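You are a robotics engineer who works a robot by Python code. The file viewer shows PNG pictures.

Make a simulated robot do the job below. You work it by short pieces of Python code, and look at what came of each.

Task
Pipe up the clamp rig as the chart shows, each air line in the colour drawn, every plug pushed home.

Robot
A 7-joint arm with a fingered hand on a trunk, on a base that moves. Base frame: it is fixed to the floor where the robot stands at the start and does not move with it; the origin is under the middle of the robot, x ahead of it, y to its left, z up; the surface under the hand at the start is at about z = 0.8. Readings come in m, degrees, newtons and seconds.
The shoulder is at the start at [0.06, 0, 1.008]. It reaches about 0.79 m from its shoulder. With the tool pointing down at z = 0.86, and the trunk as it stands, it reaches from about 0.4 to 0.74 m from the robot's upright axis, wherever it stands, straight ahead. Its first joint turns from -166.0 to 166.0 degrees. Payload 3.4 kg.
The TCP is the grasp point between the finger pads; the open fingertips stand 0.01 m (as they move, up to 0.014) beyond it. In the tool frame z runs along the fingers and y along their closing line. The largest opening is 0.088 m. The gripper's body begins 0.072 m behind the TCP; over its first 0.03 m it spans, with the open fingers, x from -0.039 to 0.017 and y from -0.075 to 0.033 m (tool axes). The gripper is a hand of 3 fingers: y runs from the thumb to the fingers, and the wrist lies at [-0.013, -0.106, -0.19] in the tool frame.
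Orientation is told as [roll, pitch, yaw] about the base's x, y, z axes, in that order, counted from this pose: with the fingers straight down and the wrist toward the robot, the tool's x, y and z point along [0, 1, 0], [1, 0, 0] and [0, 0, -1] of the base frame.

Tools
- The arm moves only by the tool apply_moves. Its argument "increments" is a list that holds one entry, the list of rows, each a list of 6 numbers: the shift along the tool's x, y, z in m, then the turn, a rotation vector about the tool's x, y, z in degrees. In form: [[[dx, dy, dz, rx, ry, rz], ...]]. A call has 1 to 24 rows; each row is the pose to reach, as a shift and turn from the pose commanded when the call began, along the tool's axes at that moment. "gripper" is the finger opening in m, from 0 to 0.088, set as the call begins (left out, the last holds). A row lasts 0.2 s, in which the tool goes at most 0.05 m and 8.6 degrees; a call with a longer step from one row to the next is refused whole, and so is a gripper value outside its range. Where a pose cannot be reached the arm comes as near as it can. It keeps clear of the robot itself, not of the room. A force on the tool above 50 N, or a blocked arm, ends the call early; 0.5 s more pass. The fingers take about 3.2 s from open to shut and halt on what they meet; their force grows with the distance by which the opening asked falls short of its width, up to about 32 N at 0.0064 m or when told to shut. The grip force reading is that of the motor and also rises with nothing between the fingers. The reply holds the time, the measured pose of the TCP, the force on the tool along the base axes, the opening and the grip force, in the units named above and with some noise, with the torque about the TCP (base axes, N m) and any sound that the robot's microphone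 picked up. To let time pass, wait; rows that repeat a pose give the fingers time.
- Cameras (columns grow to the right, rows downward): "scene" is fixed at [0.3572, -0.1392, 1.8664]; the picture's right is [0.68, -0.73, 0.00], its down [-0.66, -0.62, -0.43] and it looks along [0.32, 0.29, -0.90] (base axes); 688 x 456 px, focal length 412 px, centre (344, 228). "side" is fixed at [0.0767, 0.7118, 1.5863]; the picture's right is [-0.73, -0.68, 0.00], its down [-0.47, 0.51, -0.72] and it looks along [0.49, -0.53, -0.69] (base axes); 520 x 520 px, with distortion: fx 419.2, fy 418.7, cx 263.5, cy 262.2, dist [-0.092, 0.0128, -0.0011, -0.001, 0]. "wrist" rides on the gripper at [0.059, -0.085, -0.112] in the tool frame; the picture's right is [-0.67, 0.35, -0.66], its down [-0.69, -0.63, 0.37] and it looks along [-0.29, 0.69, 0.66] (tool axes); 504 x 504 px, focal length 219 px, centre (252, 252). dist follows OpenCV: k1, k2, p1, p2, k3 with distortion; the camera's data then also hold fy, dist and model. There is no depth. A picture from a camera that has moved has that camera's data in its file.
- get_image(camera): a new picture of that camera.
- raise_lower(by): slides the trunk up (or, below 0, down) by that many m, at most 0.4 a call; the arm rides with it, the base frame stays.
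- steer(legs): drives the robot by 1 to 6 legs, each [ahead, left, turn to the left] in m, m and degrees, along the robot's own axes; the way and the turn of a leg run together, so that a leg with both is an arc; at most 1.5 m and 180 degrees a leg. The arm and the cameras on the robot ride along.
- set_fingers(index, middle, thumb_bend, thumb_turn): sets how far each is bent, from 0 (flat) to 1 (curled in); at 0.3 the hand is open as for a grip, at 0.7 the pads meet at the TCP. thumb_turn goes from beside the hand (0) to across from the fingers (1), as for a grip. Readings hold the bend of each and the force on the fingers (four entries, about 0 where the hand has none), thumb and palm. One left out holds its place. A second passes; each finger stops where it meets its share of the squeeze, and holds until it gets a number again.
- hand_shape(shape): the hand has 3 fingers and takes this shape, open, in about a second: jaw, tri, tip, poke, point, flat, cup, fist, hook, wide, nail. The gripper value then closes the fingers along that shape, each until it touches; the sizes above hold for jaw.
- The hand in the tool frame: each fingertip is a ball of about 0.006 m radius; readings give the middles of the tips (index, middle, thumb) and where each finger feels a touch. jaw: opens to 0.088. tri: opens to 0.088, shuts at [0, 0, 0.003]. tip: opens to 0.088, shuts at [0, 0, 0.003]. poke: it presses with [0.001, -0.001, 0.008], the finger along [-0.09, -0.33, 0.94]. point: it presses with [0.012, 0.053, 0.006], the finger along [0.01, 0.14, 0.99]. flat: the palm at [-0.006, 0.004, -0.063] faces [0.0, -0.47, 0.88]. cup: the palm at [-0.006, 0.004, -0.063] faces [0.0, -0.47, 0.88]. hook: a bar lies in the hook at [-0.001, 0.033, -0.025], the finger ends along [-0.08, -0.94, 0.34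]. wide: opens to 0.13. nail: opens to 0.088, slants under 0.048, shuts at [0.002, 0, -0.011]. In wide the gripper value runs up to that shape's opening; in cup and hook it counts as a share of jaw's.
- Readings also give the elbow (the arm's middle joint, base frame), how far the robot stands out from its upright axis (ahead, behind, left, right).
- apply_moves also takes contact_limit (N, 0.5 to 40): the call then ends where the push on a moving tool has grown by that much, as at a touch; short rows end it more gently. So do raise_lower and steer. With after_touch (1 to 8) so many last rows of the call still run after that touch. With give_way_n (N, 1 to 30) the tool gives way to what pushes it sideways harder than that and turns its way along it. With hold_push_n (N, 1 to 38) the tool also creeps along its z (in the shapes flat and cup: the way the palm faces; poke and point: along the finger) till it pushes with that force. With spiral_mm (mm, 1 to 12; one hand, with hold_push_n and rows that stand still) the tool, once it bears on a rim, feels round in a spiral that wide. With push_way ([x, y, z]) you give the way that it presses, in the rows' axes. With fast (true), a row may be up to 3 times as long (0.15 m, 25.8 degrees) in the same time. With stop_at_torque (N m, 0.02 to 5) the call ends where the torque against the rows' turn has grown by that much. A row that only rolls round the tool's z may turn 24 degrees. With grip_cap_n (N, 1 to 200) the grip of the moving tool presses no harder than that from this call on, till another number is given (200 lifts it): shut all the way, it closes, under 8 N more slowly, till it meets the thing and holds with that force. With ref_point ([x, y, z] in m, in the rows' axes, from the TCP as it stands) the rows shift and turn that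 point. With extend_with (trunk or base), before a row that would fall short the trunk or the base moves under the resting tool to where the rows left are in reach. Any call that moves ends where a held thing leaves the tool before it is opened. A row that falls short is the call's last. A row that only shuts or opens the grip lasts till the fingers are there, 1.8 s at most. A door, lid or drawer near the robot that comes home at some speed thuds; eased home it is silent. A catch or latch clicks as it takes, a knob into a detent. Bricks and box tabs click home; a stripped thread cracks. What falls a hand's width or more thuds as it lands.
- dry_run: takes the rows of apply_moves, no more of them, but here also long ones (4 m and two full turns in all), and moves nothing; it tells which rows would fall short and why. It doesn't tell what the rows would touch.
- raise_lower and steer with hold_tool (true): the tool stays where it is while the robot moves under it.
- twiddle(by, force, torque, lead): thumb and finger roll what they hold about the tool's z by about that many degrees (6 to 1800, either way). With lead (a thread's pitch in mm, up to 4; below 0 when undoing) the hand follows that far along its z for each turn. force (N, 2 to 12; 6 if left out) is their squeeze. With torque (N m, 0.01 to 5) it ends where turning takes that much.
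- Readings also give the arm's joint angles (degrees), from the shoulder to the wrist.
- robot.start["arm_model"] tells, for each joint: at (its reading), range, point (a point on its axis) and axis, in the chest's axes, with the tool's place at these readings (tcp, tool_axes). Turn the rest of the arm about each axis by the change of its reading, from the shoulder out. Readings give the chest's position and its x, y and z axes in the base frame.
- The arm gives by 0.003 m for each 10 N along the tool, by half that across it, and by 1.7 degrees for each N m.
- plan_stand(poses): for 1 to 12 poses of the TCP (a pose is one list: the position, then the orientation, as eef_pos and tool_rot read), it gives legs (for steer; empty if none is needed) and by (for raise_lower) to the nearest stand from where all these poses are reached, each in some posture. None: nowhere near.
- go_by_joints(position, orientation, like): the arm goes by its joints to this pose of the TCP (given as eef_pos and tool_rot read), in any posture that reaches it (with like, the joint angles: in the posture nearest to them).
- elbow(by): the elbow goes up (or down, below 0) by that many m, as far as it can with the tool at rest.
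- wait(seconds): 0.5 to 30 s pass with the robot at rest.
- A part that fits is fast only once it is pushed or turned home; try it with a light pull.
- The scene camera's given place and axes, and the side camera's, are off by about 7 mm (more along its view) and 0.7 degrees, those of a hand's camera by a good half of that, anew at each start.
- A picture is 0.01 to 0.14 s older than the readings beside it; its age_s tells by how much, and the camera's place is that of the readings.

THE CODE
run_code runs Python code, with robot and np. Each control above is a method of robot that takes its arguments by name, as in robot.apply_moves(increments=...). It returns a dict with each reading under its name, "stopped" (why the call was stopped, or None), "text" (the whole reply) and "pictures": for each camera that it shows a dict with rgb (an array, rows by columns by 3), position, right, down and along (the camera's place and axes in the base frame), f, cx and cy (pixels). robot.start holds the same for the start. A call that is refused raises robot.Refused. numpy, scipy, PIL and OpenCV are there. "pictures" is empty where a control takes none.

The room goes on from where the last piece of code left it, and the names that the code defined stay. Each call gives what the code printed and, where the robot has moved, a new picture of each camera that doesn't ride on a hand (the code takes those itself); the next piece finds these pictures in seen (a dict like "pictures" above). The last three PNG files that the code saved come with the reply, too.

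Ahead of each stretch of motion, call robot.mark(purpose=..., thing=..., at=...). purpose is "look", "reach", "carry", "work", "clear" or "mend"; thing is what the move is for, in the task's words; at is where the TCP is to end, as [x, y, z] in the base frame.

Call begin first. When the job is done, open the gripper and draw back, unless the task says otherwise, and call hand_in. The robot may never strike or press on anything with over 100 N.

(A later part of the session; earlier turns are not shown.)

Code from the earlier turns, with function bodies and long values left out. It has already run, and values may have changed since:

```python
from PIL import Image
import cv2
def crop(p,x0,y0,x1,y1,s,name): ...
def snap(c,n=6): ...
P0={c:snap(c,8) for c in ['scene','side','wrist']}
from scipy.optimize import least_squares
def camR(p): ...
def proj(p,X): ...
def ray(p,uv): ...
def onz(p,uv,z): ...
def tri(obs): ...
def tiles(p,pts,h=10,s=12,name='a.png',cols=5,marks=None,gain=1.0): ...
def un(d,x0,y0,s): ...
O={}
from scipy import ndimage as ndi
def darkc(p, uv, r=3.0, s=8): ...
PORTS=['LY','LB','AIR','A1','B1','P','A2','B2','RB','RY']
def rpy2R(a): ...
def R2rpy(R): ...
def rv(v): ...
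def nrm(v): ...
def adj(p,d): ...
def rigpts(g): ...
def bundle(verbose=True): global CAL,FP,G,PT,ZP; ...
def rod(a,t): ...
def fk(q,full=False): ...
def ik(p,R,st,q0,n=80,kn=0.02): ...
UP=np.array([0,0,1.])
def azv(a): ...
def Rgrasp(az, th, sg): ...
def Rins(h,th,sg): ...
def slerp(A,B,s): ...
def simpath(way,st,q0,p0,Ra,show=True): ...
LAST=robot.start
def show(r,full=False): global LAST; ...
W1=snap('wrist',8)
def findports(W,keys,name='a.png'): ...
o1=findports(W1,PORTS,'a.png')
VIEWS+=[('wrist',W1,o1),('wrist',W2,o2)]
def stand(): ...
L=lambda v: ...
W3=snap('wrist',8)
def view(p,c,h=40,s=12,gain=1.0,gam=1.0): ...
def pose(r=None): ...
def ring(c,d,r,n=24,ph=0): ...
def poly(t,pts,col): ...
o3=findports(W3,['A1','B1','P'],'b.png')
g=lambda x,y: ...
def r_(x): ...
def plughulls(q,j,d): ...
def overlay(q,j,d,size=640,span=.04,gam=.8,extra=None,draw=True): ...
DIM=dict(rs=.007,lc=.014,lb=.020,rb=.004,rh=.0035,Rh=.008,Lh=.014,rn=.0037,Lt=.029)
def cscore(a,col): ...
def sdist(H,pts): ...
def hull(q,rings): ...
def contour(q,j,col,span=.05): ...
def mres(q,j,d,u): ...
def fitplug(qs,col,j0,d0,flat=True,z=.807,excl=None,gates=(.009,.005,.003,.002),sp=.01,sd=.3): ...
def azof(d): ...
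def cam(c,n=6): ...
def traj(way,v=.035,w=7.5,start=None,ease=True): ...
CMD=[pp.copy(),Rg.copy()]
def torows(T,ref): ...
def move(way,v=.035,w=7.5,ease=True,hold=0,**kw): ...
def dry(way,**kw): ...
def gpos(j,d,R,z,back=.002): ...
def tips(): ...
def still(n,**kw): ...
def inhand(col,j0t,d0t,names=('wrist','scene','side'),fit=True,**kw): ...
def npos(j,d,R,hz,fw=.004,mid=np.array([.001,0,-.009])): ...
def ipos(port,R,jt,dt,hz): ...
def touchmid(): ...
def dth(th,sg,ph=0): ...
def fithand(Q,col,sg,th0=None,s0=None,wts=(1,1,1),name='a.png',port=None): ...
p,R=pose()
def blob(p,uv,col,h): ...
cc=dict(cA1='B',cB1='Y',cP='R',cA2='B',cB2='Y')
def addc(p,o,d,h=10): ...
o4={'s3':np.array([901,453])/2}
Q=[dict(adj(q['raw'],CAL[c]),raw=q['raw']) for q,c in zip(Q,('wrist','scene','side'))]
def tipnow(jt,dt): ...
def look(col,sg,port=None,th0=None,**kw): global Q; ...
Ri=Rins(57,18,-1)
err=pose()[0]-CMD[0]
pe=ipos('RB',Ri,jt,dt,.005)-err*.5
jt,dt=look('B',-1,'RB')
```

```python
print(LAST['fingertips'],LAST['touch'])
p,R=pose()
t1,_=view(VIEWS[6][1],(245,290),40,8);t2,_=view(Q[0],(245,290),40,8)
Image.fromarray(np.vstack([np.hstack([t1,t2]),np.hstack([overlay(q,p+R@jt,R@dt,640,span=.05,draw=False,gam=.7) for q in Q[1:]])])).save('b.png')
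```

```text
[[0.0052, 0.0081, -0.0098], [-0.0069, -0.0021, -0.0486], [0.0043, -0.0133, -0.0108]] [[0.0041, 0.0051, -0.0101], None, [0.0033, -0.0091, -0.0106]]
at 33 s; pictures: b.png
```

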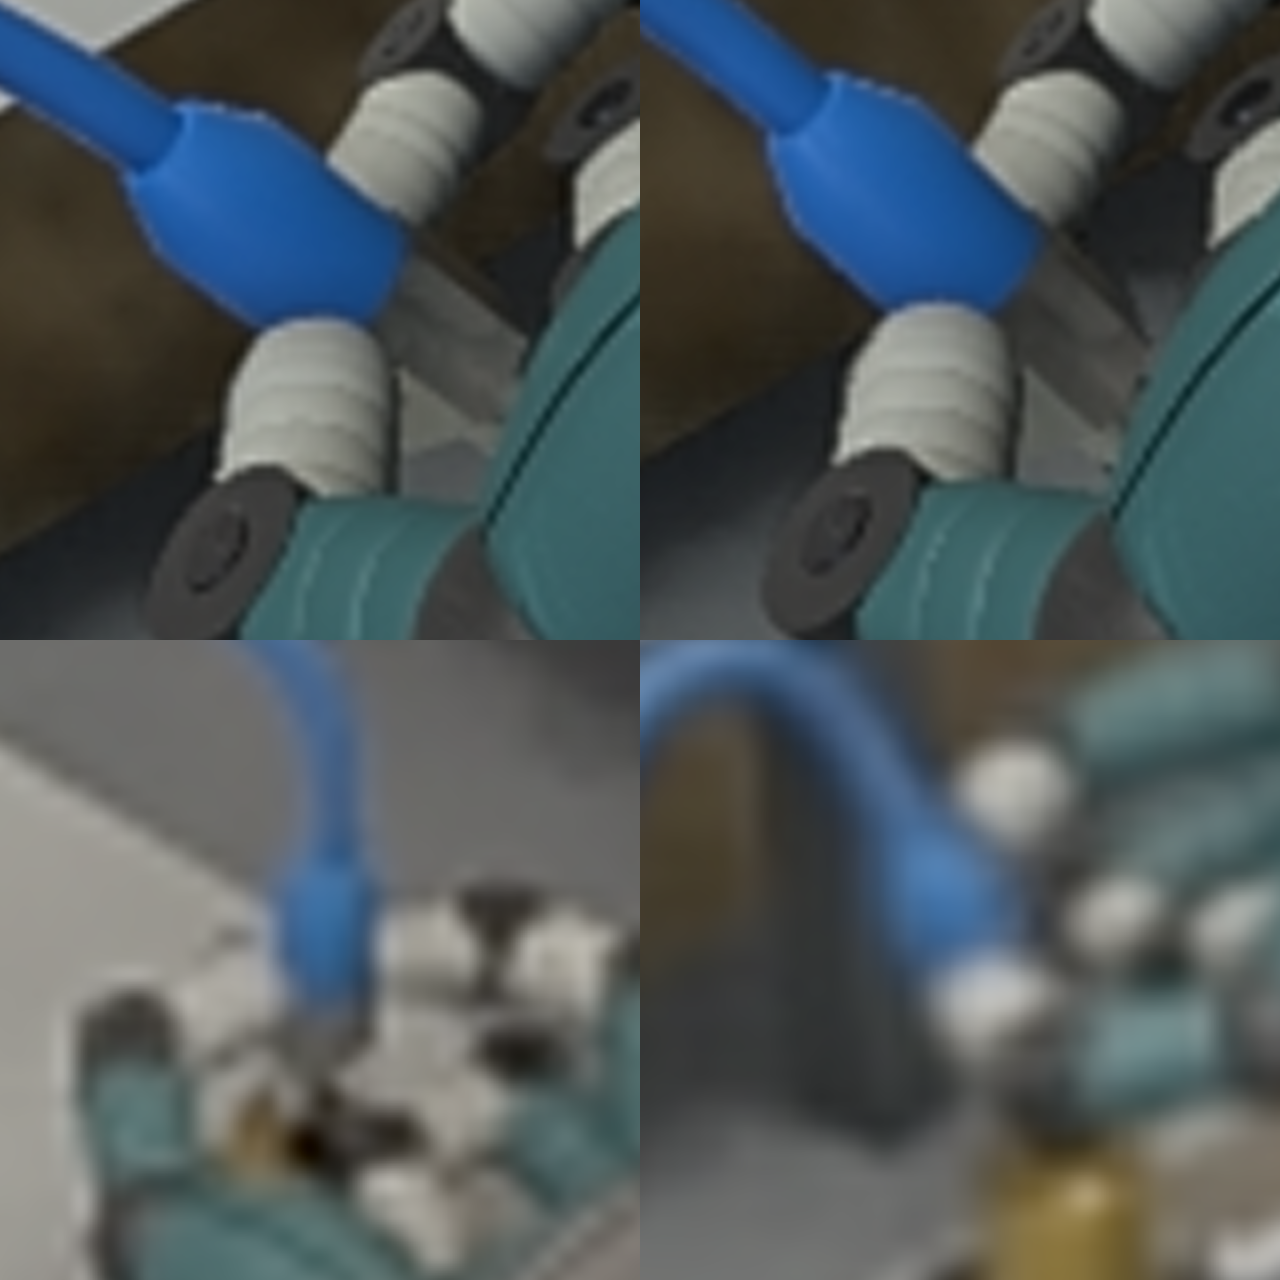

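```python
r=show(robot.wait(seconds=0.5)); print(r['clock'],r['fingertips'])
jt,dt=look('B',-1,'RB')
```

```text
eef_pos: [0.9105, 0.0291, 0.8963] | tool_rot: [71.8, 0.3, -33.3] | contact_force: [0.4, 0.2, 0.2] | mean force: [-0.21, 0.03, -0.48] | torque: [-0.01, -0.04, 0.0] | grip_width: 0.0074 | gripper_force: 10.6 | finger forces: [10.8, 0.1, 0.0, 0.0, 10.6, 0.0] | touch: [[0.0037, 0.005, -0.0101], -, [0.0036, -0.0095, -0.0113]] | joint angles: [41.8, 95.9, 70.9, 67.8, -30.4, -9.5, 23.6] | stopped: None
34.0 [[0.0052, 0.0081, -0.0098], [-0.0069, -0.0021, -0.0486], [0.0043, -0.0133, -0.0108]]
hand fit [ 3.3 -0.1 -0.4 -4.5 -4.  -0.1  0.  -0.3  0.2] n [114, 19, 16] rms 0.51 d [-0.2733 -0.2807 -0.9201] tip [0.8968 0.016  0.8793]
tip-port mm [-3.5904  2.4424  6.6372]
at 34 s; pictures: scene, side, a.png
```

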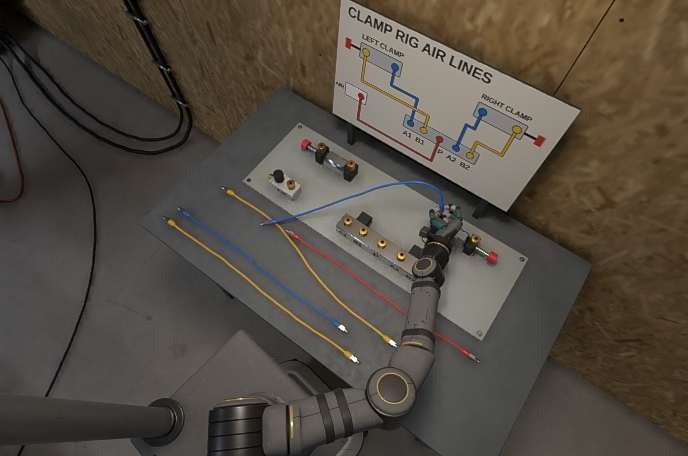

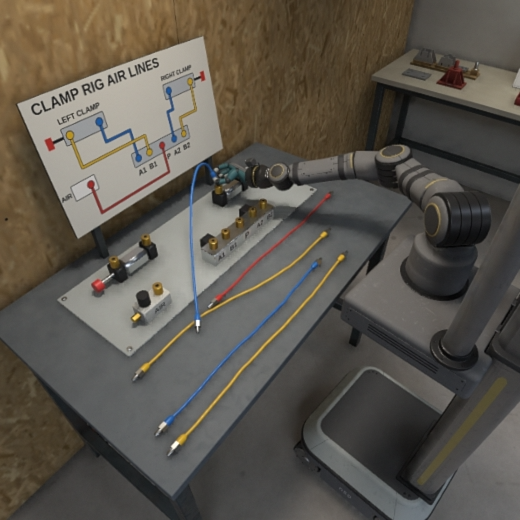

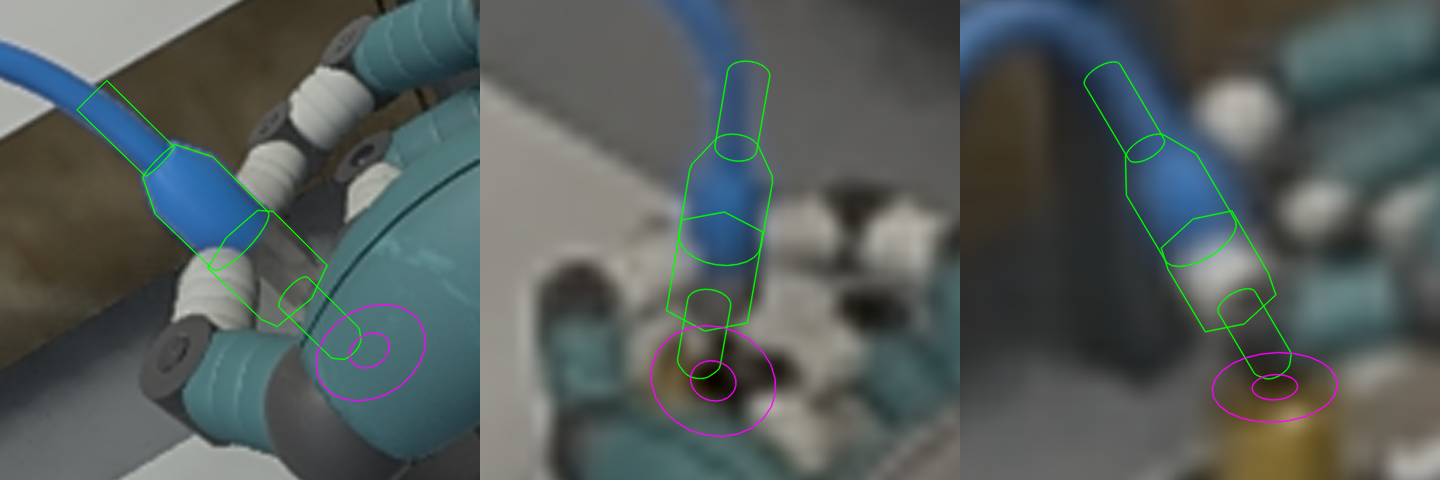

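```python
def fithand(Q,col,sg,th0=None,s0=None,wts=(1,2,2),name='a.png',port=None,wph=.6,tipuv=None):
    p,R=pose(); ft=np.array(LAST['fingertips']); m=(ft[0]+ft[2])/2; ln=nrm(ft[0]-ft[2])
    U=[]
    for i,q in enumerate(Q):
        try: u=contour(q,p+R@m,col)
        except Exception: u=np.zeros((0,2))
        for f in (ft[0],ft[2]):
            X=p+R@f
            if len(u) and np.linalg.norm(X-q['position'])<np.linalg.norm(p+R@m-q['position'])-.004:
                u=u[sdist(hull(q,[ring(X,nrm(X-q['position']),.0065)]),u)>0]
        U.append(u)
    def un_(x):
        dt=dth(x[3],sg,x[4]); jt=m-dt*x[0]*1e-3+np.array([0,x[1]*1e-3,0])+np.cross(dt,[0,1,0])*x[2]*1e-3; return jt,dt
    def sel(x,gate,n=3):
        jt,dt=un_(x); j,d=p+R@jt,R@dt; V=[]
        for q,u in list(zip(Q,U))[:n]:
            if not len(u): V.append(u); continue
            k=q['f']/((j-q['position'])@q['along']); c=proj(q,j); ax=proj(q,j-d*.030)-c
            V.append(u[(((u-c)@ax)<ax@ax)&(abs(mres(q,j,d,u))<gate*k+.7)])
        return V
    best=None
    for th in ([th0] if th0 is not None else range(-40,81,8)):
        for s_ in ([s0] if s0 is not None else (-9,-6,-3,0,3,6,9)):
            x=np.array([s_,0,0,th,0,0,0,0,0.,0,0,0]); n=len(sel(x,.001,1)[0])
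            if best is None or n>best[0]: best=(n,x)
    x=best[1]
    for gate in (.004,.0025,.0015,.001):
        V=sel(x,gate)
        def res(x):
            jt,dt=un_(x); j,d=p+R@jt,R@dt; off=[np.zeros(2),x[5:7],x[7:9]]
            ex=[] if tipuv is None else 4*(proj(Q[0],j+d*DIM['Lt'])-tipuv)
            return np.concatenate([np.tile(mres(q,j,d,v+o)-b,w*w) for q,v,w,o,b in zip(Q,V,wts,off,x[9:]) if len(v)]+[np.repeat(x[1:3]/2,16),np.repeat(np.degrees(dt@ln)*wph/4,16),x[5:]*1.5,ex])
        s=least_squares(res,x,loss='soft_l1',f_scale=.5); x=s.x
    jt,dt=un_(x); print('hand fit',x.round(1),'perp %.1f'%np.degrees(dt@ln),'n',[len(v) for v in V],'rms %.2f'%np.sqrt(np.mean(s.fun**2)),'d',R@dt,'tip',p+R@(jt+dt*DIM['Lt']))
    ex=[ring(PT[port],UP,.004),ring(PT[port],UP,.011)] if port else None
    if name: Image.fromarray(np.hstack([overlay(q,p+R@jt,R@dt,480,span=.05,extra=ex) for q in Q])).save(name)
    return jt,dt
fithand(Q,'B',-1,wph=0,name=None)
jt,dt=fithand(Q,'B',-1,port='RB'); print((tipnow(jt,dt)-PT['RB'])*1000)
```

```text
hand fit [ 3.   0.2  0.3  0.9  1.3  0.  -0.4  0.3  0.8 -0.5 -0.6  0.2] perp -1.1 n [118, 28, 23] rms 0.35 d [-0.1489 -0.2588 -0.9544] tip [0.8999 0.0165 0.8793]
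hand fit [ 3.1  0.2  0.3  1.5  1.9 -0.  -0.4  0.3  0.8 -0.5 -0.6  0.2] perp -0.4 n [118, 28, 23] rms 0.35 d [-0.1341 -0.2551 -0.9576] tip [0.9003 0.0166 0.8793]
[-0.068   3.0679  6.7043]
at 34 s; pictures: a.png
```

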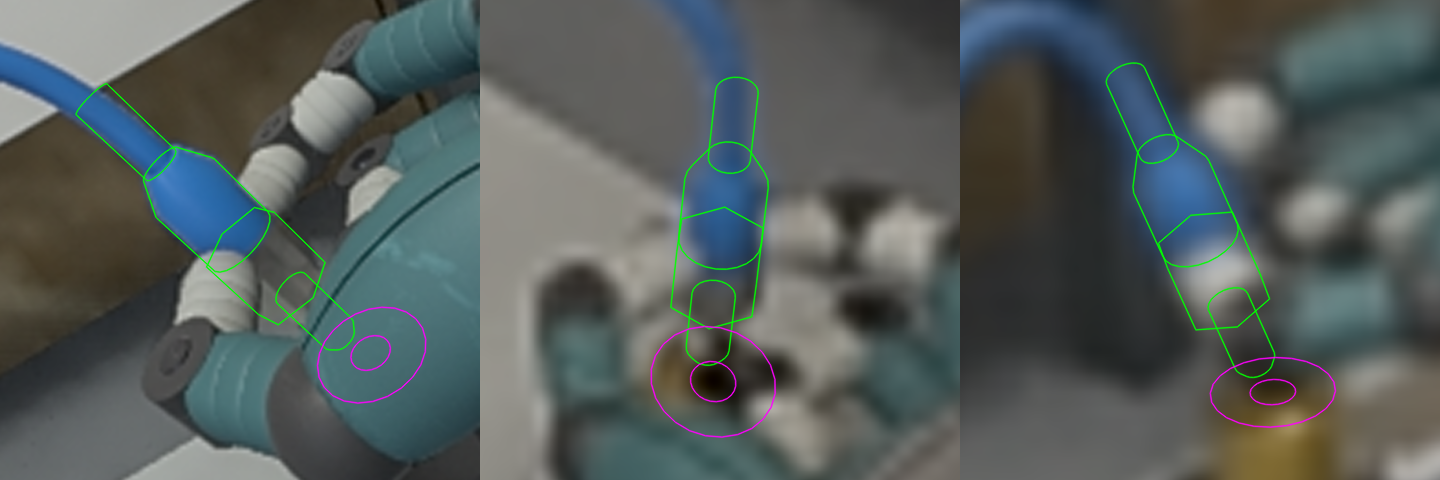

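```python
robot.mark(purpose='work',thing='blue plug into the right clamp port',at=L(PT['RB']+[0,0,.01]))
c=CMD[0].copy()
move([(c+[0,-.0033,-.004],Ri),(c+[-.0005,-.004,-.012],Ri)],v=.0015,ease=False,contact_limit=3,hold=2); print(LAST['fingertips'])
jt,dt=look('B',-1,'RB')
```

```text
eef_pos: [0.909, 0.025, 0.8872] | tool_rot: [71.7, 0.3, -33.3] | contact_force: [-0.6, 0.5, 2.2] | torque: [-0.01, -0.03, 0.0] | grip_width: 0.0074 | gripper_force: 14.9 | finger forces: [13.4, 0.0, 0.0, 0.0, 13.8, 0.0] | touch: [[0.0045, 0.0054, -0.0107], -, [0.0041, -0.0092, -0.0109]] | joint angles: [42.2, 98.4, 72.5, 66.6, -32.8, -8.6, 23.0] | joints allow a turn about the tool's z of: [70.0, -10.0] | stopped in row 10: the force on the tool changed by as much as was asked; the commanded pose now lies on the row's line, as far along as the tool got | stopped: stopped in row 10: the force on the tool changed by as much as was asked; the commanded pose now lies on the row's line, as far along as the tool got
rows 11 off cmd mm [0. 0. 0.] deg [0. 0. 0.]
[[0.006, 0.008, -0.0107], [-0.0069, -0.0021, -0.0486], [0.0052, -0.0133, -0.0112]]
hand fit [ 3.5 -0.4 -0.1  3.8  1.2 -0.3 -0.   0.7  0.6 -0.4 -0.6  0. ] perp -0.8 n [121, 21, 22] rms 0.32 d [-0.1238 -0.2177 -0.9681] tip [0.8987 0.014  0.8713]
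tip-port mm [-1.6739  0.4588 -1.3523]
at 36 s; pictures: scene, side, a.png
```

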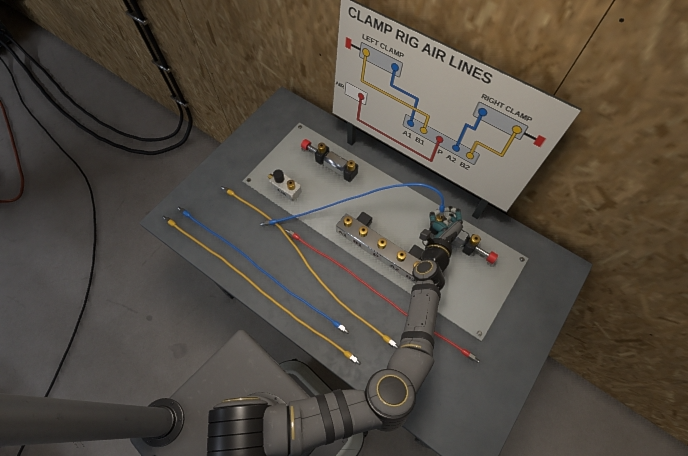

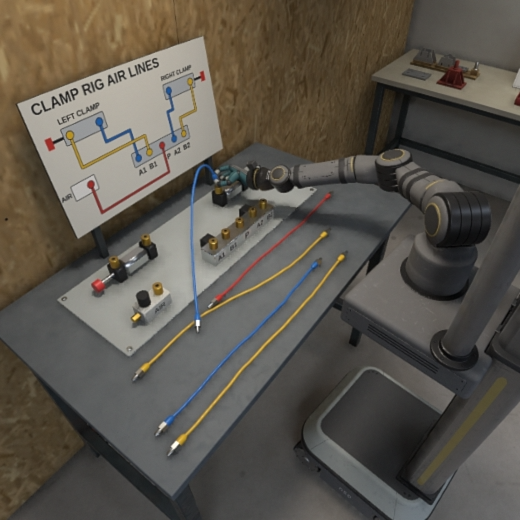

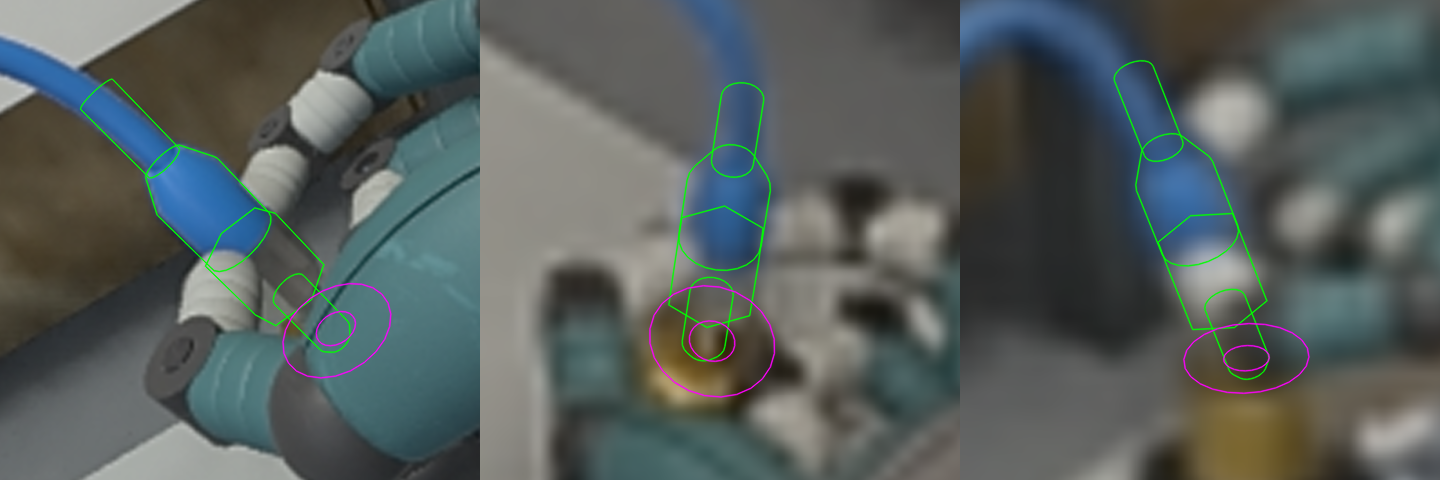

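```python
def pinch():
    p,R=pose(); ft=np.array(LAST['fingertips']); return p+R@(ft[0]+ft[2])/2
def pushrows(dxy,n,F,hold=2,**kw):
    R=pose()[1]; v=R.T@np.r_[dxy[:2],0]
    rows=[L(np.r_[v*min(1,(i+1)/n),0,0,0]) for i in range(n+hold)]
    r=show(robot.apply_moves(increments=[rows],hold_push_n=F,push_way=L(R.T@-UP),**kw)); CMD[:]=pose(); return r
print((pinch()-PT['RB'])*1000)
pushrows(PT['RB']-pinch(),6,4); print(LAST['fingertips'],(pinch()-PT['RB'])*1000)
jt,dt=look('B',-1,'RB')
```

```text
[ 1.7081  5.6905 23.3294]
eef_pos: [0.9093, 0.0211, 0.8887] | tool_rot: [71.9, 0.2, -33.3] | contact_force: [2.8, 3.4, 2.7] | mean force: [3.68, 3.08, 3.48] | torque: [-0.01, -0.05, 0.0] | grip_width: 0.0071 | gripper_force: 24.6 | finger forces: [26.2, 0.0, 0.0, 0.0, 21.6, 0.0] | touch: [[0.0019, 0.0046, -0.0098], -, [0.0037, -0.0076, -0.0115]] | joint angles: [43.0, 99.0, 73.3, 66.7, -33.6, -8.0, 22.8] | joints allow a turn about the tool's z of: [70.0, -10.0] | stopped: None
[[0.0032, 0.0086, -0.0103], [-0.0069, -0.0021, -0.0486], [0.0044, -0.0112, -0.0118]] [ 2.7427  0.4886 23.1101]
hand fit [ 2.4 -1.1 -0.8 11.9 -5.4 -0.1 -0.   0.3  1.2 -0.5 -0.3  0.1] perp -1.1 n [118, 15, 24] rms 0.42 d [-0.1401 -0.0358 -0.9895] tip [0.8989 0.0143 0.8694]
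tip-port mm [-1.4488  0.743  -3.2389]
at 38 s; pictures: scene, side, a.png
```

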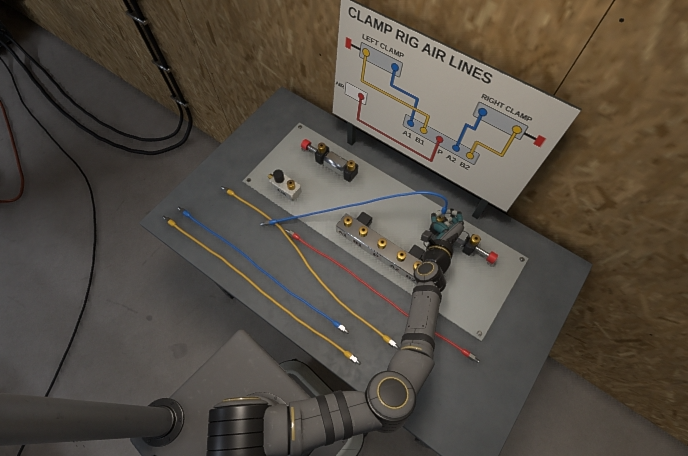

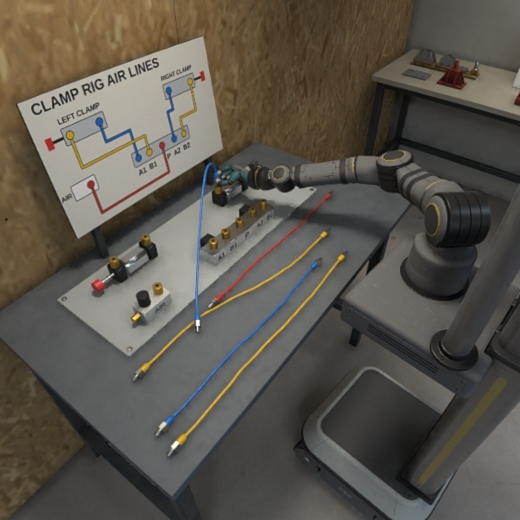

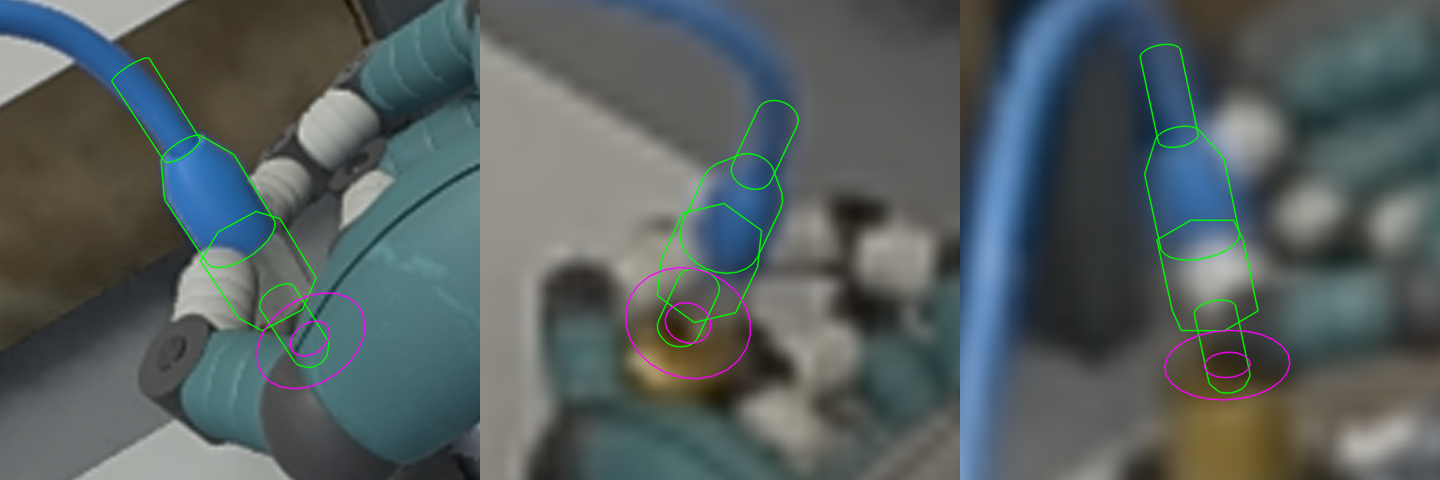

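```python
pushrows(np.array([-.0033,-.0003]),4,7,hold=3); print(LAST['fingertips'],(pinch()-PT['RB'])*1000)
jt,dt=look('B',-1,'RB')
```

```text
eef_pos: [0.9062, 0.0213, 0.8864] | tool_rot: [71.9, 0.1, -33.3] | contact_force: [5.6, 2.9, 4.1] | mean force: [4.8, 3.2, 3.75] | torque: [-0.01, -0.08, 0.0] | grip_width: 0.0066 | gripper_force: 24.6 | finger forces: [28.8, 0.0, 0.0, 0.0, 21.3, 0.0] | touch: [[0.0008, 0.0058, -0.0081], -, [0.0033, -0.0085, -0.011]] | joint angles: [43.6, 99.5, 73.4, 67.4, -34.2, -8.3, 22.6] | joints allow a turn about the tool's z of: [80.0, -10.0] | stopped: None
[[0.0032, 0.0086, -0.0103], [-0.0069, -0.0021, -0.0486], [0.0022, -0.0114, -0.0126]] [-0.8489  0.1478 19.8867]
hand fit [ 1.8 -1.6 -1.1 14.6 -2.7 -1.  -0.1  0.2  1.2 -0.7 -0.8 -0.3] perp -3.8 n [117, 14, 23] rms 0.51 d [-0.0747 -0.0241 -0.9969] tip [0.8967 0.0148 0.8654]
tip-port mm [-3.6285  1.2559 -7.2773]
at 40 s; pictures: scene, side, a.png
```

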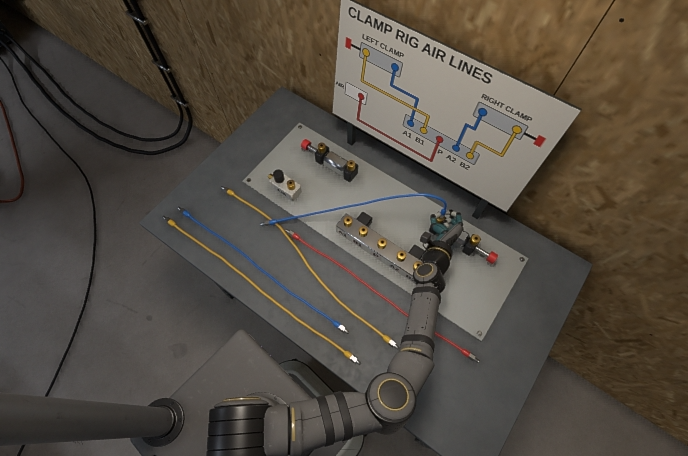

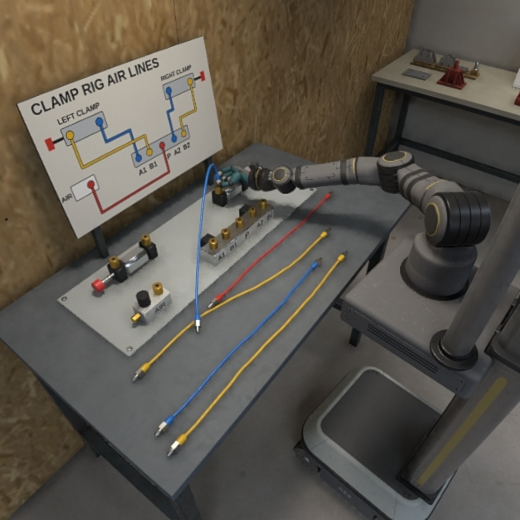

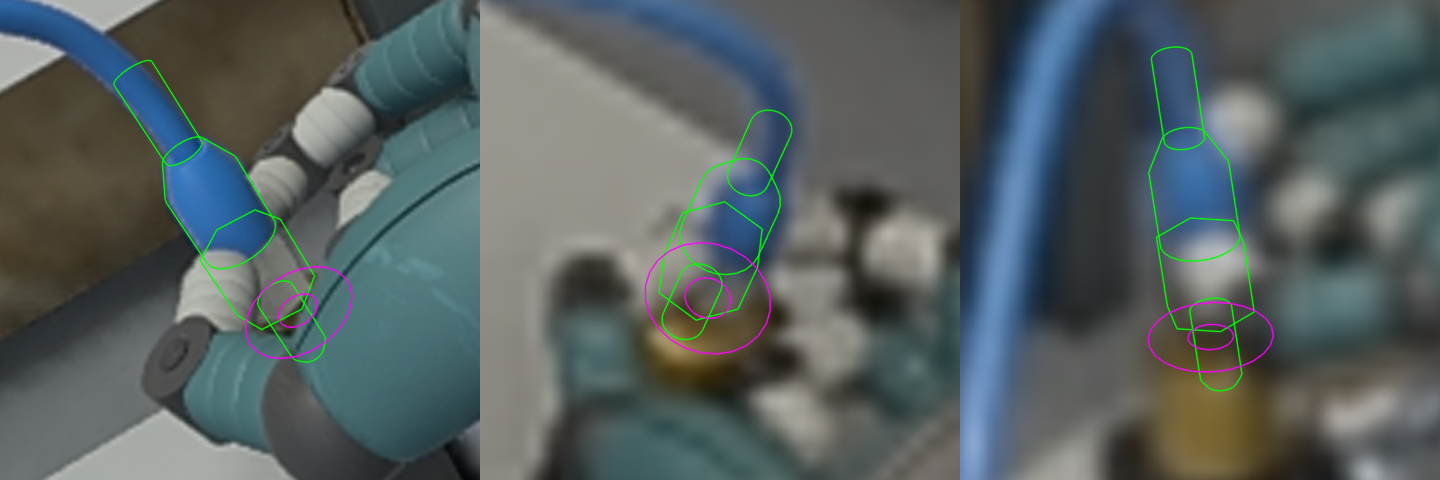

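```python
pushrows(np.array([.0016,.0006]),3,14,hold=6); print(LAST['fingertips'],(pinch()-PT['RB'])*1000)
jt,dt=look('B',-1,'RB')
```

```text
eef_pos: [0.9067, 0.021, 0.8823] | tool_rot: [72.0, 0.1, -33.4] | contact_force: [5.0, 4.6, 13.6] | mean force: [5.31, 4.21, 11.81] | torque: [-0.07, -0.07, 0.02] | grip_width: 0.0074 | gripper_force: 24.9 | finger forces: [30.7, 0.0, 0.1, 0.0, 22.3, 0.1] | touch: [[0.002, 0.005, -0.0082], -, [0.0042, -0.0086, -0.0121]] | joint angles: [43.2, 100.9, 74.4, 66.3, -35.3, -7.9, 22.3] | joints allow a turn about the tool's z of: [80.0, 0.0] | stopped: None
[[0.0032, 0.0086, -0.0103], [-0.0069, -0.0021, -0.0486], [0.0038, -0.0111, -0.0117]] [ 0.1297  0.3311 16.3907]
hand fit [ 3.  -0.9 -0.6 13.  -5.6 -0.6 -0.5 -0.2 -0.3 -0.5 -0.9 -0.1] perp -3.0 n [120, 16, 23] rms 0.42 d [-0.1301 -0.0176 -0.9914] tip [0.8967 0.0144 0.8632]
tip-port mm [-3.7147  0.854  -9.4476]
at 42 s; pictures: scene, side, a.png
```

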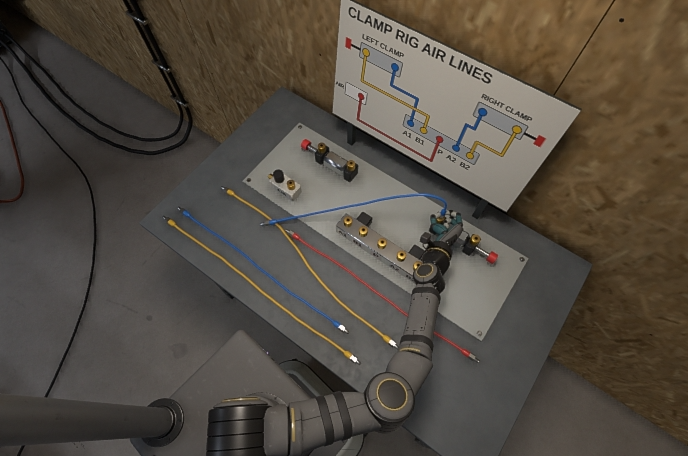

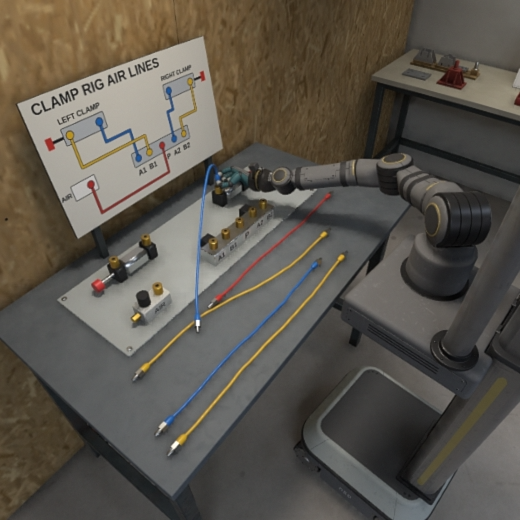

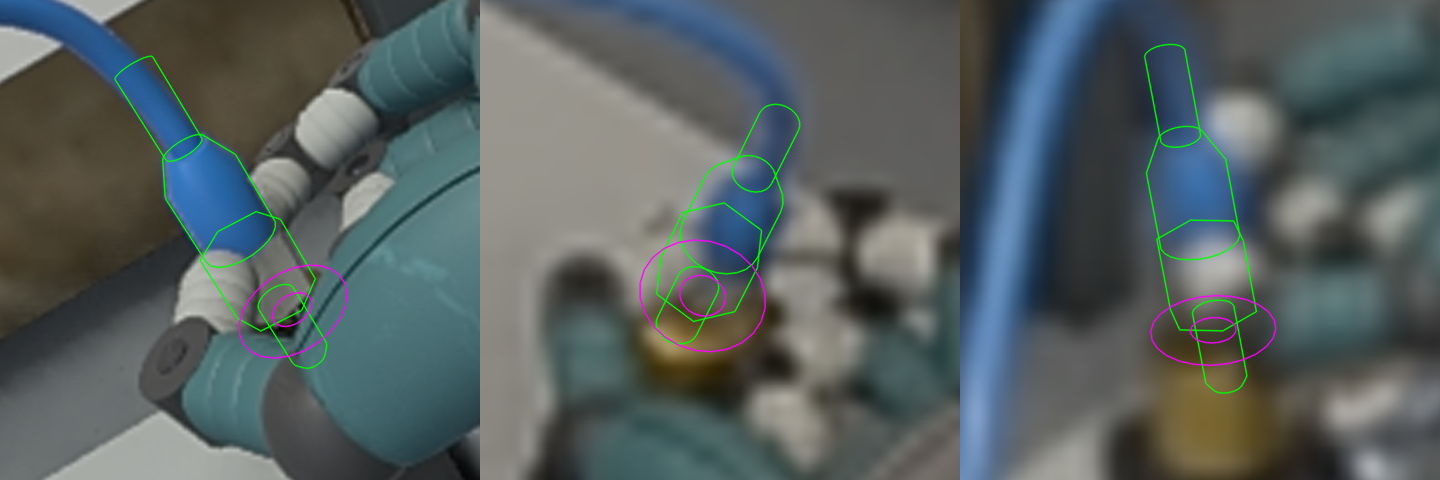

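```python
pushrows(np.array([.0012,.0012]),3,22,hold=6,grip_cap_n=200); print(LAST['fingertips'],(pinch()-PT['RB'])*1000)
jt,dt=look('B',-1,'RB')
t2,_=view(Q[0],(250,300),45,10); Image.fromarray(t2).save('b.png')
```

```text
eef_pos: [0.9069, 0.0195, 0.8791] | tool_rot: [72.1, -0.2, -33.5] | contact_force: [0.6, 4.0, 20.8] | mean force: [1.27, 3.49, 18.9] | torque: [-0.22, -0.04, -0.03] | grip_width: 0.0072 | gripper_force: 32.0 | finger forces: [33.0, 0.0, 0.0, 0.0, 33.0, 0.1] | touch: [[0.0019, 0.0064, -0.0085], -, [0.0056, -0.0069, -0.012]] | joint angles: [42.7, 102.4, 75.5, 65.0, -36.7, -7.5, 21.9] | joints allow a turn about the tool's z of: [70.0, 0.0] | stopped: None
[[0.0032, 0.0086, -0.0103], [-0.0069, -0.0021, -0.0486], [0.0061, -0.0111, -0.0138]] [-0.0791 -1.6842 14.5848]
hand fit [ 5.  -2.6 -1.2  9.8 -9.5 -0.1 -0.2 -0.1  0.4 -0.6 -0.5 -0.1] perp 0.4 n [123, 14, 26] rms 0.48 d [-0.2121 -0.0272 -0.9769] tip [0.8937 0.0136 0.8636]
tip-port mm [-6.7119  0.0344 -9.0705]
at 44 s; pictures: scene, side, a.png, b.png
```

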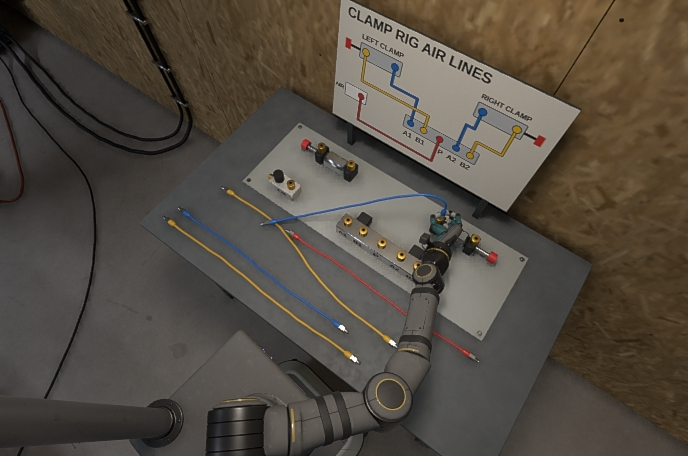

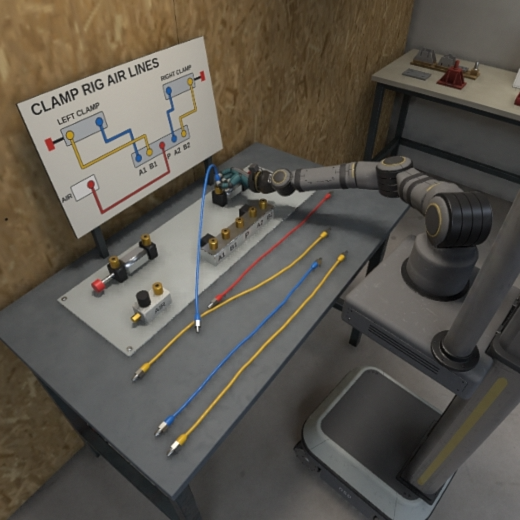

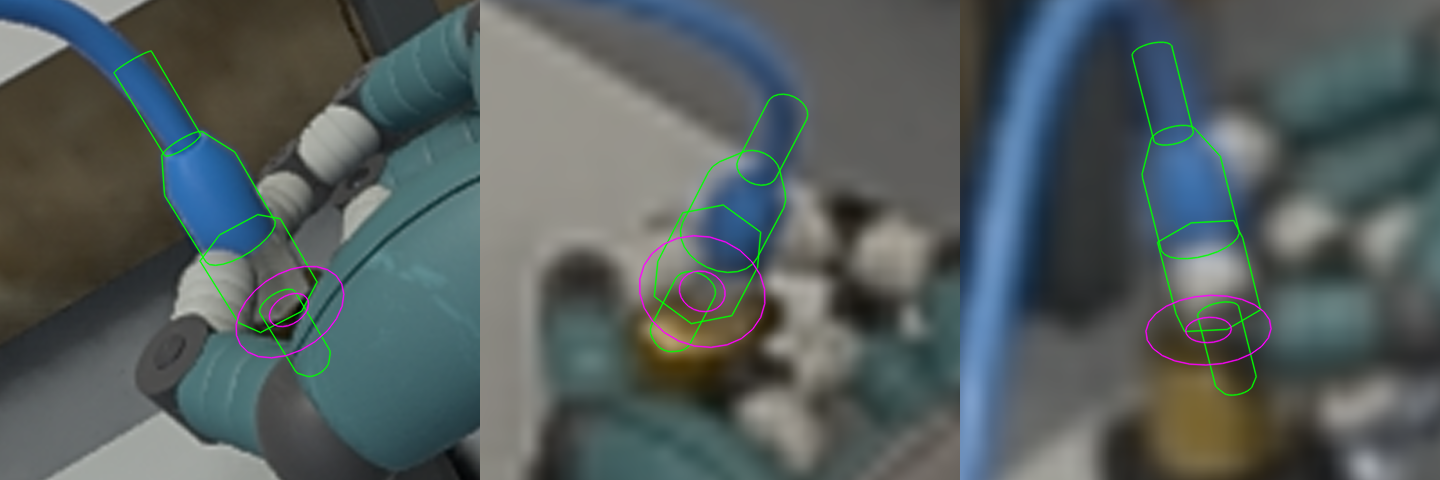

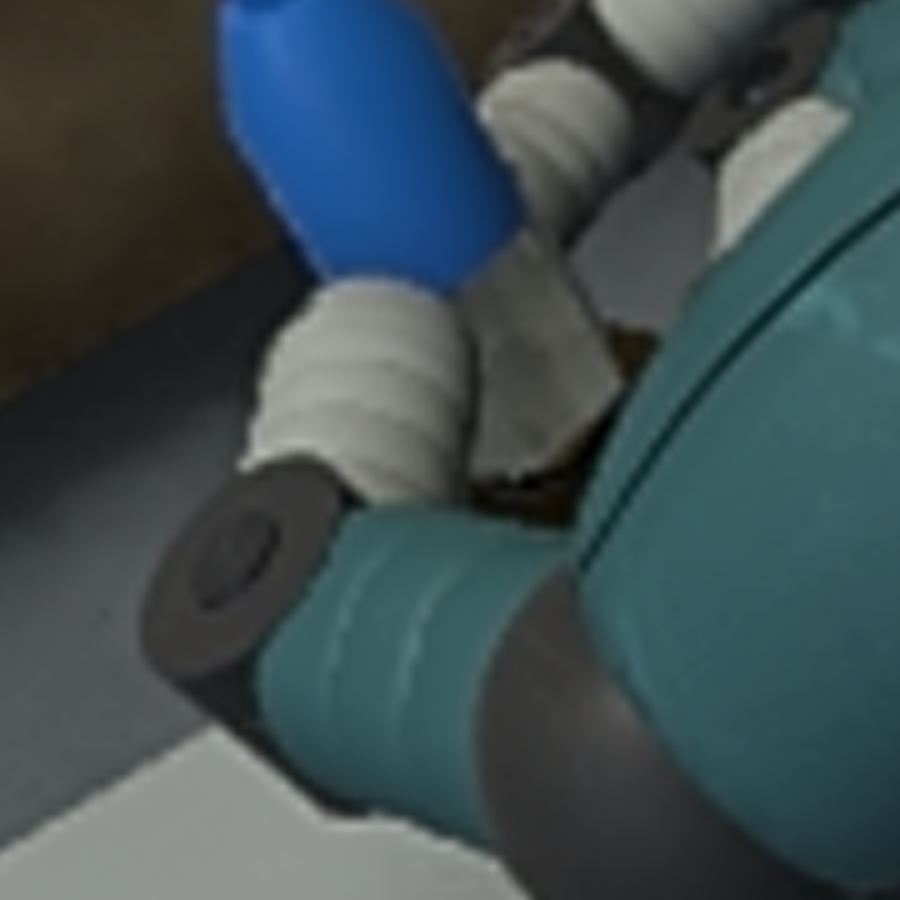

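```python
def fitport(Q,col,port,gap0=.004,wts=(1,2,2),name='a.png',tilt=True,fingers=True):
    p,R=pose(); ft=np.array(LAST['fingertips']); c0=PT[port]+UP*(DIM['Lh']+gap0); U=[]
    for q in Q:
        try: u=contour(q,c0,col)
        except Exception: u=np.zeros((0,2))
        for f in (ft[0],ft[2]):
            X=p+R@f
            if fingers and len(u) and np.linalg.norm(X-q['position'])<np.linalg.norm(c0-q['position'])-.002:
                u=u[sdist(hull(q,[ring(X,nrm(X-q['position']),.007)]),u)>0]
        U.append(u)
    def un_(x):
        d=nrm([np.radians(x[1]),np.radians(x[2]),-1]); return PT[port]-d*(DIM['Lh']+x[0]*1e-3),d
    n=len(Q); x=np.r_[gap0*1e3,0,0,np.zeros(3*n)]
    for gate in (.005,.003,.0015,.001):
        j,d=un_(x);V=[]
        for q,u in zip(Q,U):
            if not len(u): V.append(u); continue
            k=q['f']/((j-q['position'])@q['along']); c=proj(q,j); ax=proj(q,j-d*.028)-c
            V.append(u[(((u-c)@ax)<ax@ax)&(abs(mres(q,j,d,u))<gate*k+.7)])
        def res(x):
            j,d=un_(x); e=x[3:].reshape(n,3)
            return np.concatenate([np.tile(mres(q,j,d,v+o[:2])-o[2],w*w) for q,v,w,o in zip(Q,V,wts,e) if len(v)]+[np.tile(e[:,:2].ravel(),30),e[:,2],x[1:3]*(.1 if tilt else 100)])
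        s=least_squares(res,x,loss='soft_l1',f_scale=.5); x=s.x
    j,d=un_(x); print(port,'gap mm %.1f'%x[0],'tilt',x[1:3].round(1),x[3:].round(1),[len(v) for v in V],'rms %.2f'%np.sqrt(np.mean(s.fun**2)))
    if name: Image.fromarray(np.hstack([overlay(q,j,d,480,span=.05,extra=[ring(PT[port],UP,.011)]) for q in Q])).save(name)
    return x[0]
fitport(Q,'B','RB'); fitport(Q,'B','RB',tilt=False,name='b.png')
print(LAST['text'])
```

```text
RB gap mm 5.1 tilt [-3.9 -1.8] [ 0.1 -0.1 -0.5  0.  -0.  -0.4 -0.   0.1 -0.1] [116, 14, 25] rms 0.45
RB gap mm 6.4 tilt [ 0. -0.] [ 0.7 -0.4 -0.7 -0.1 -0.  -0.5  0.2  0.2 -0.2] [103, 12, 20] rms 0.47
clock: 44.0
eef_pos: [0.9069, 0.0195, 0.8791]
tool_rot: [72.1, -0.2, -33.5]
contact_force: [0.6, 4.0, 20.8]
mean force: [1.27, 3.49, 18.9]
torque: [-0.22, -0.04, -0.03]
grip_width: 0.0072
gripper_force: 32.0
shape: nail
bend: [0.74, 1.0, 0.5, 1.0]
finger forces: [33.0, 0.0, 0.0, 0.0, 33.0, 0.1]
fingertips: [[0.0032, 0.0086, -0.0103], [-0.0069, -0.0021, -0.0486], [0.0061, -0.0111, -0.0138]]
touch: [[0.0019, 0.0064, -0.0085], -, [0.0056, -0.0069, -0.012]]
joint angles: [42.7, 102.4, 75.5, 65.0, -36.7, -7.5, 21.9]
elbow: [0.4368, -0.1688, 1.0207]
joints allow a turn about the tool's z of: [70.0, 0.0]
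trunk travel left (down, up): [-0.561, 0.029]
robot x, y, heading: [0.1737, -0.0185, 0.2]
stands out: [0.763, 0.265, 0.254, 0.253]
chest position: [0.1666, -0.0194, 1.0879]
chest axes: [[1.0, 0.0, 0.0022], [0.0, 1.0, -0.0006], [-0.0022, 0.0006, 1.0]]
at 44 s; pictures: a.png, b.png
```

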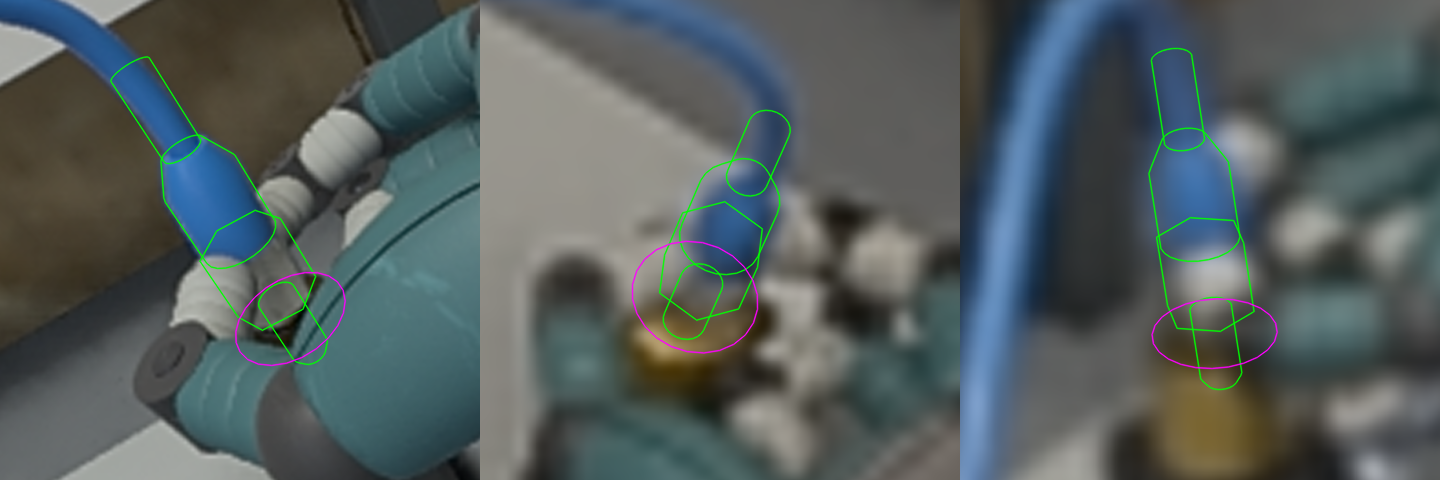

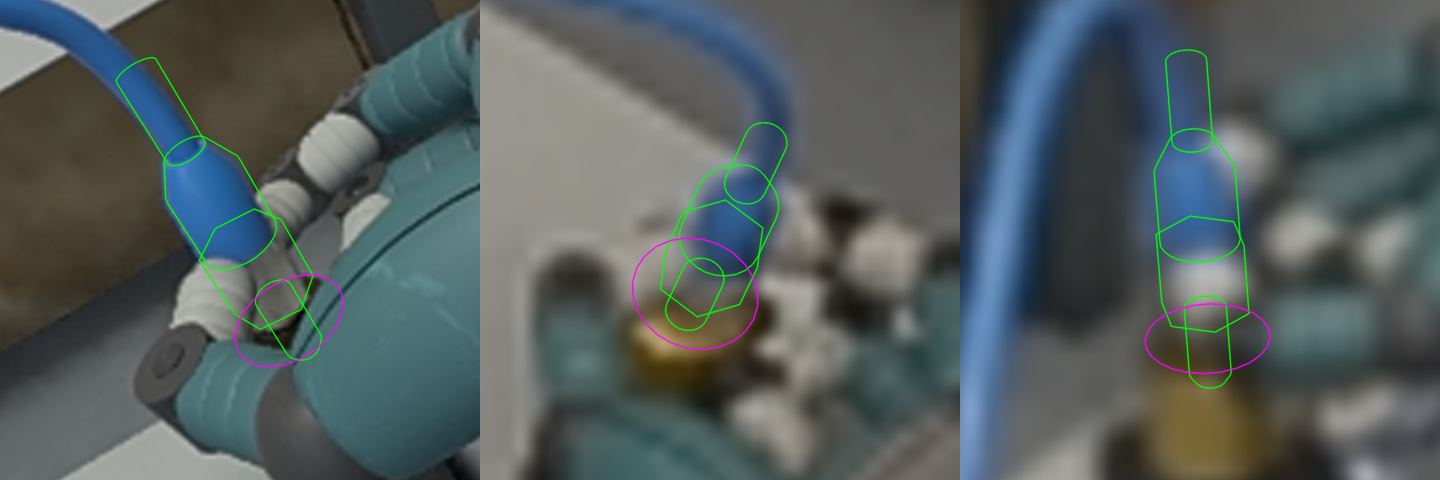

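```python
def cock(port,depth=.005):
    F=np.array(LAST.get('mean force',LAST['contact_force'])); F=(F+np.array(LAST['contact_force']))/2
    M=np.array(LAST['torque'])-np.cross(PT[port]-UP*depth-pose()[0],F); v=np.cross(M,UP); print('socket moment',M.round(3),'move top toward',v.round(3)); return v
pushrows(np.array([-.0024,.0024]),5,20,hold=3); print(LAST['fingertips'],(pinch()-PT['RB'])*1000); cock('RB')
Q=[cam(c,5) for c in ('wrist','scene','side')]; fitport(Q,'B','RB',.002)
```

```text
eef_pos: [0.9073, 0.0219, 0.8746] | tool_rot: [72.0, -0.2, -33.6] | contact_force: [5.6, 0.4, 18.7] | mean force: [4.94, 0.16, 16.75] | torque: [-0.2, 0.0, 0.02] | grip_width: 0.0069 | gripper_force: 31.7 | finger forces: [35.7, 0.1, 0.0, 0.0, 29.9, 0.0] | touch: [[0.0024, 0.0053, -0.0089], -, [0.0064, -0.0071, -0.0134]] | joint angles: [42.9, 102.7, 75.3, 65.5, -36.8, -8.0, 21.8] | joints allow a turn about the tool's z of: [70.0, 0.0] | heard: snap | stopped: None
[[0.0032, 0.0086, -0.0103], [-0.0069, -0.0021, -0.0486], [0.0053, -0.01, -0.0137]] [0.7325 0.3707 9.7084]
socket moment [-0.053 -0.086 -0.022] move top toward [-0.086  0.053  0.   ]
RB gap mm 1.7 tilt [-2.8 -1.8] [ 0.1 -0.1 -0.5 -0.  -0.  -0.6 -0.   0.1 -0.2] [116, 12, 25] rms 0.41
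at 46 s; pictures: scene, side, a.png
```

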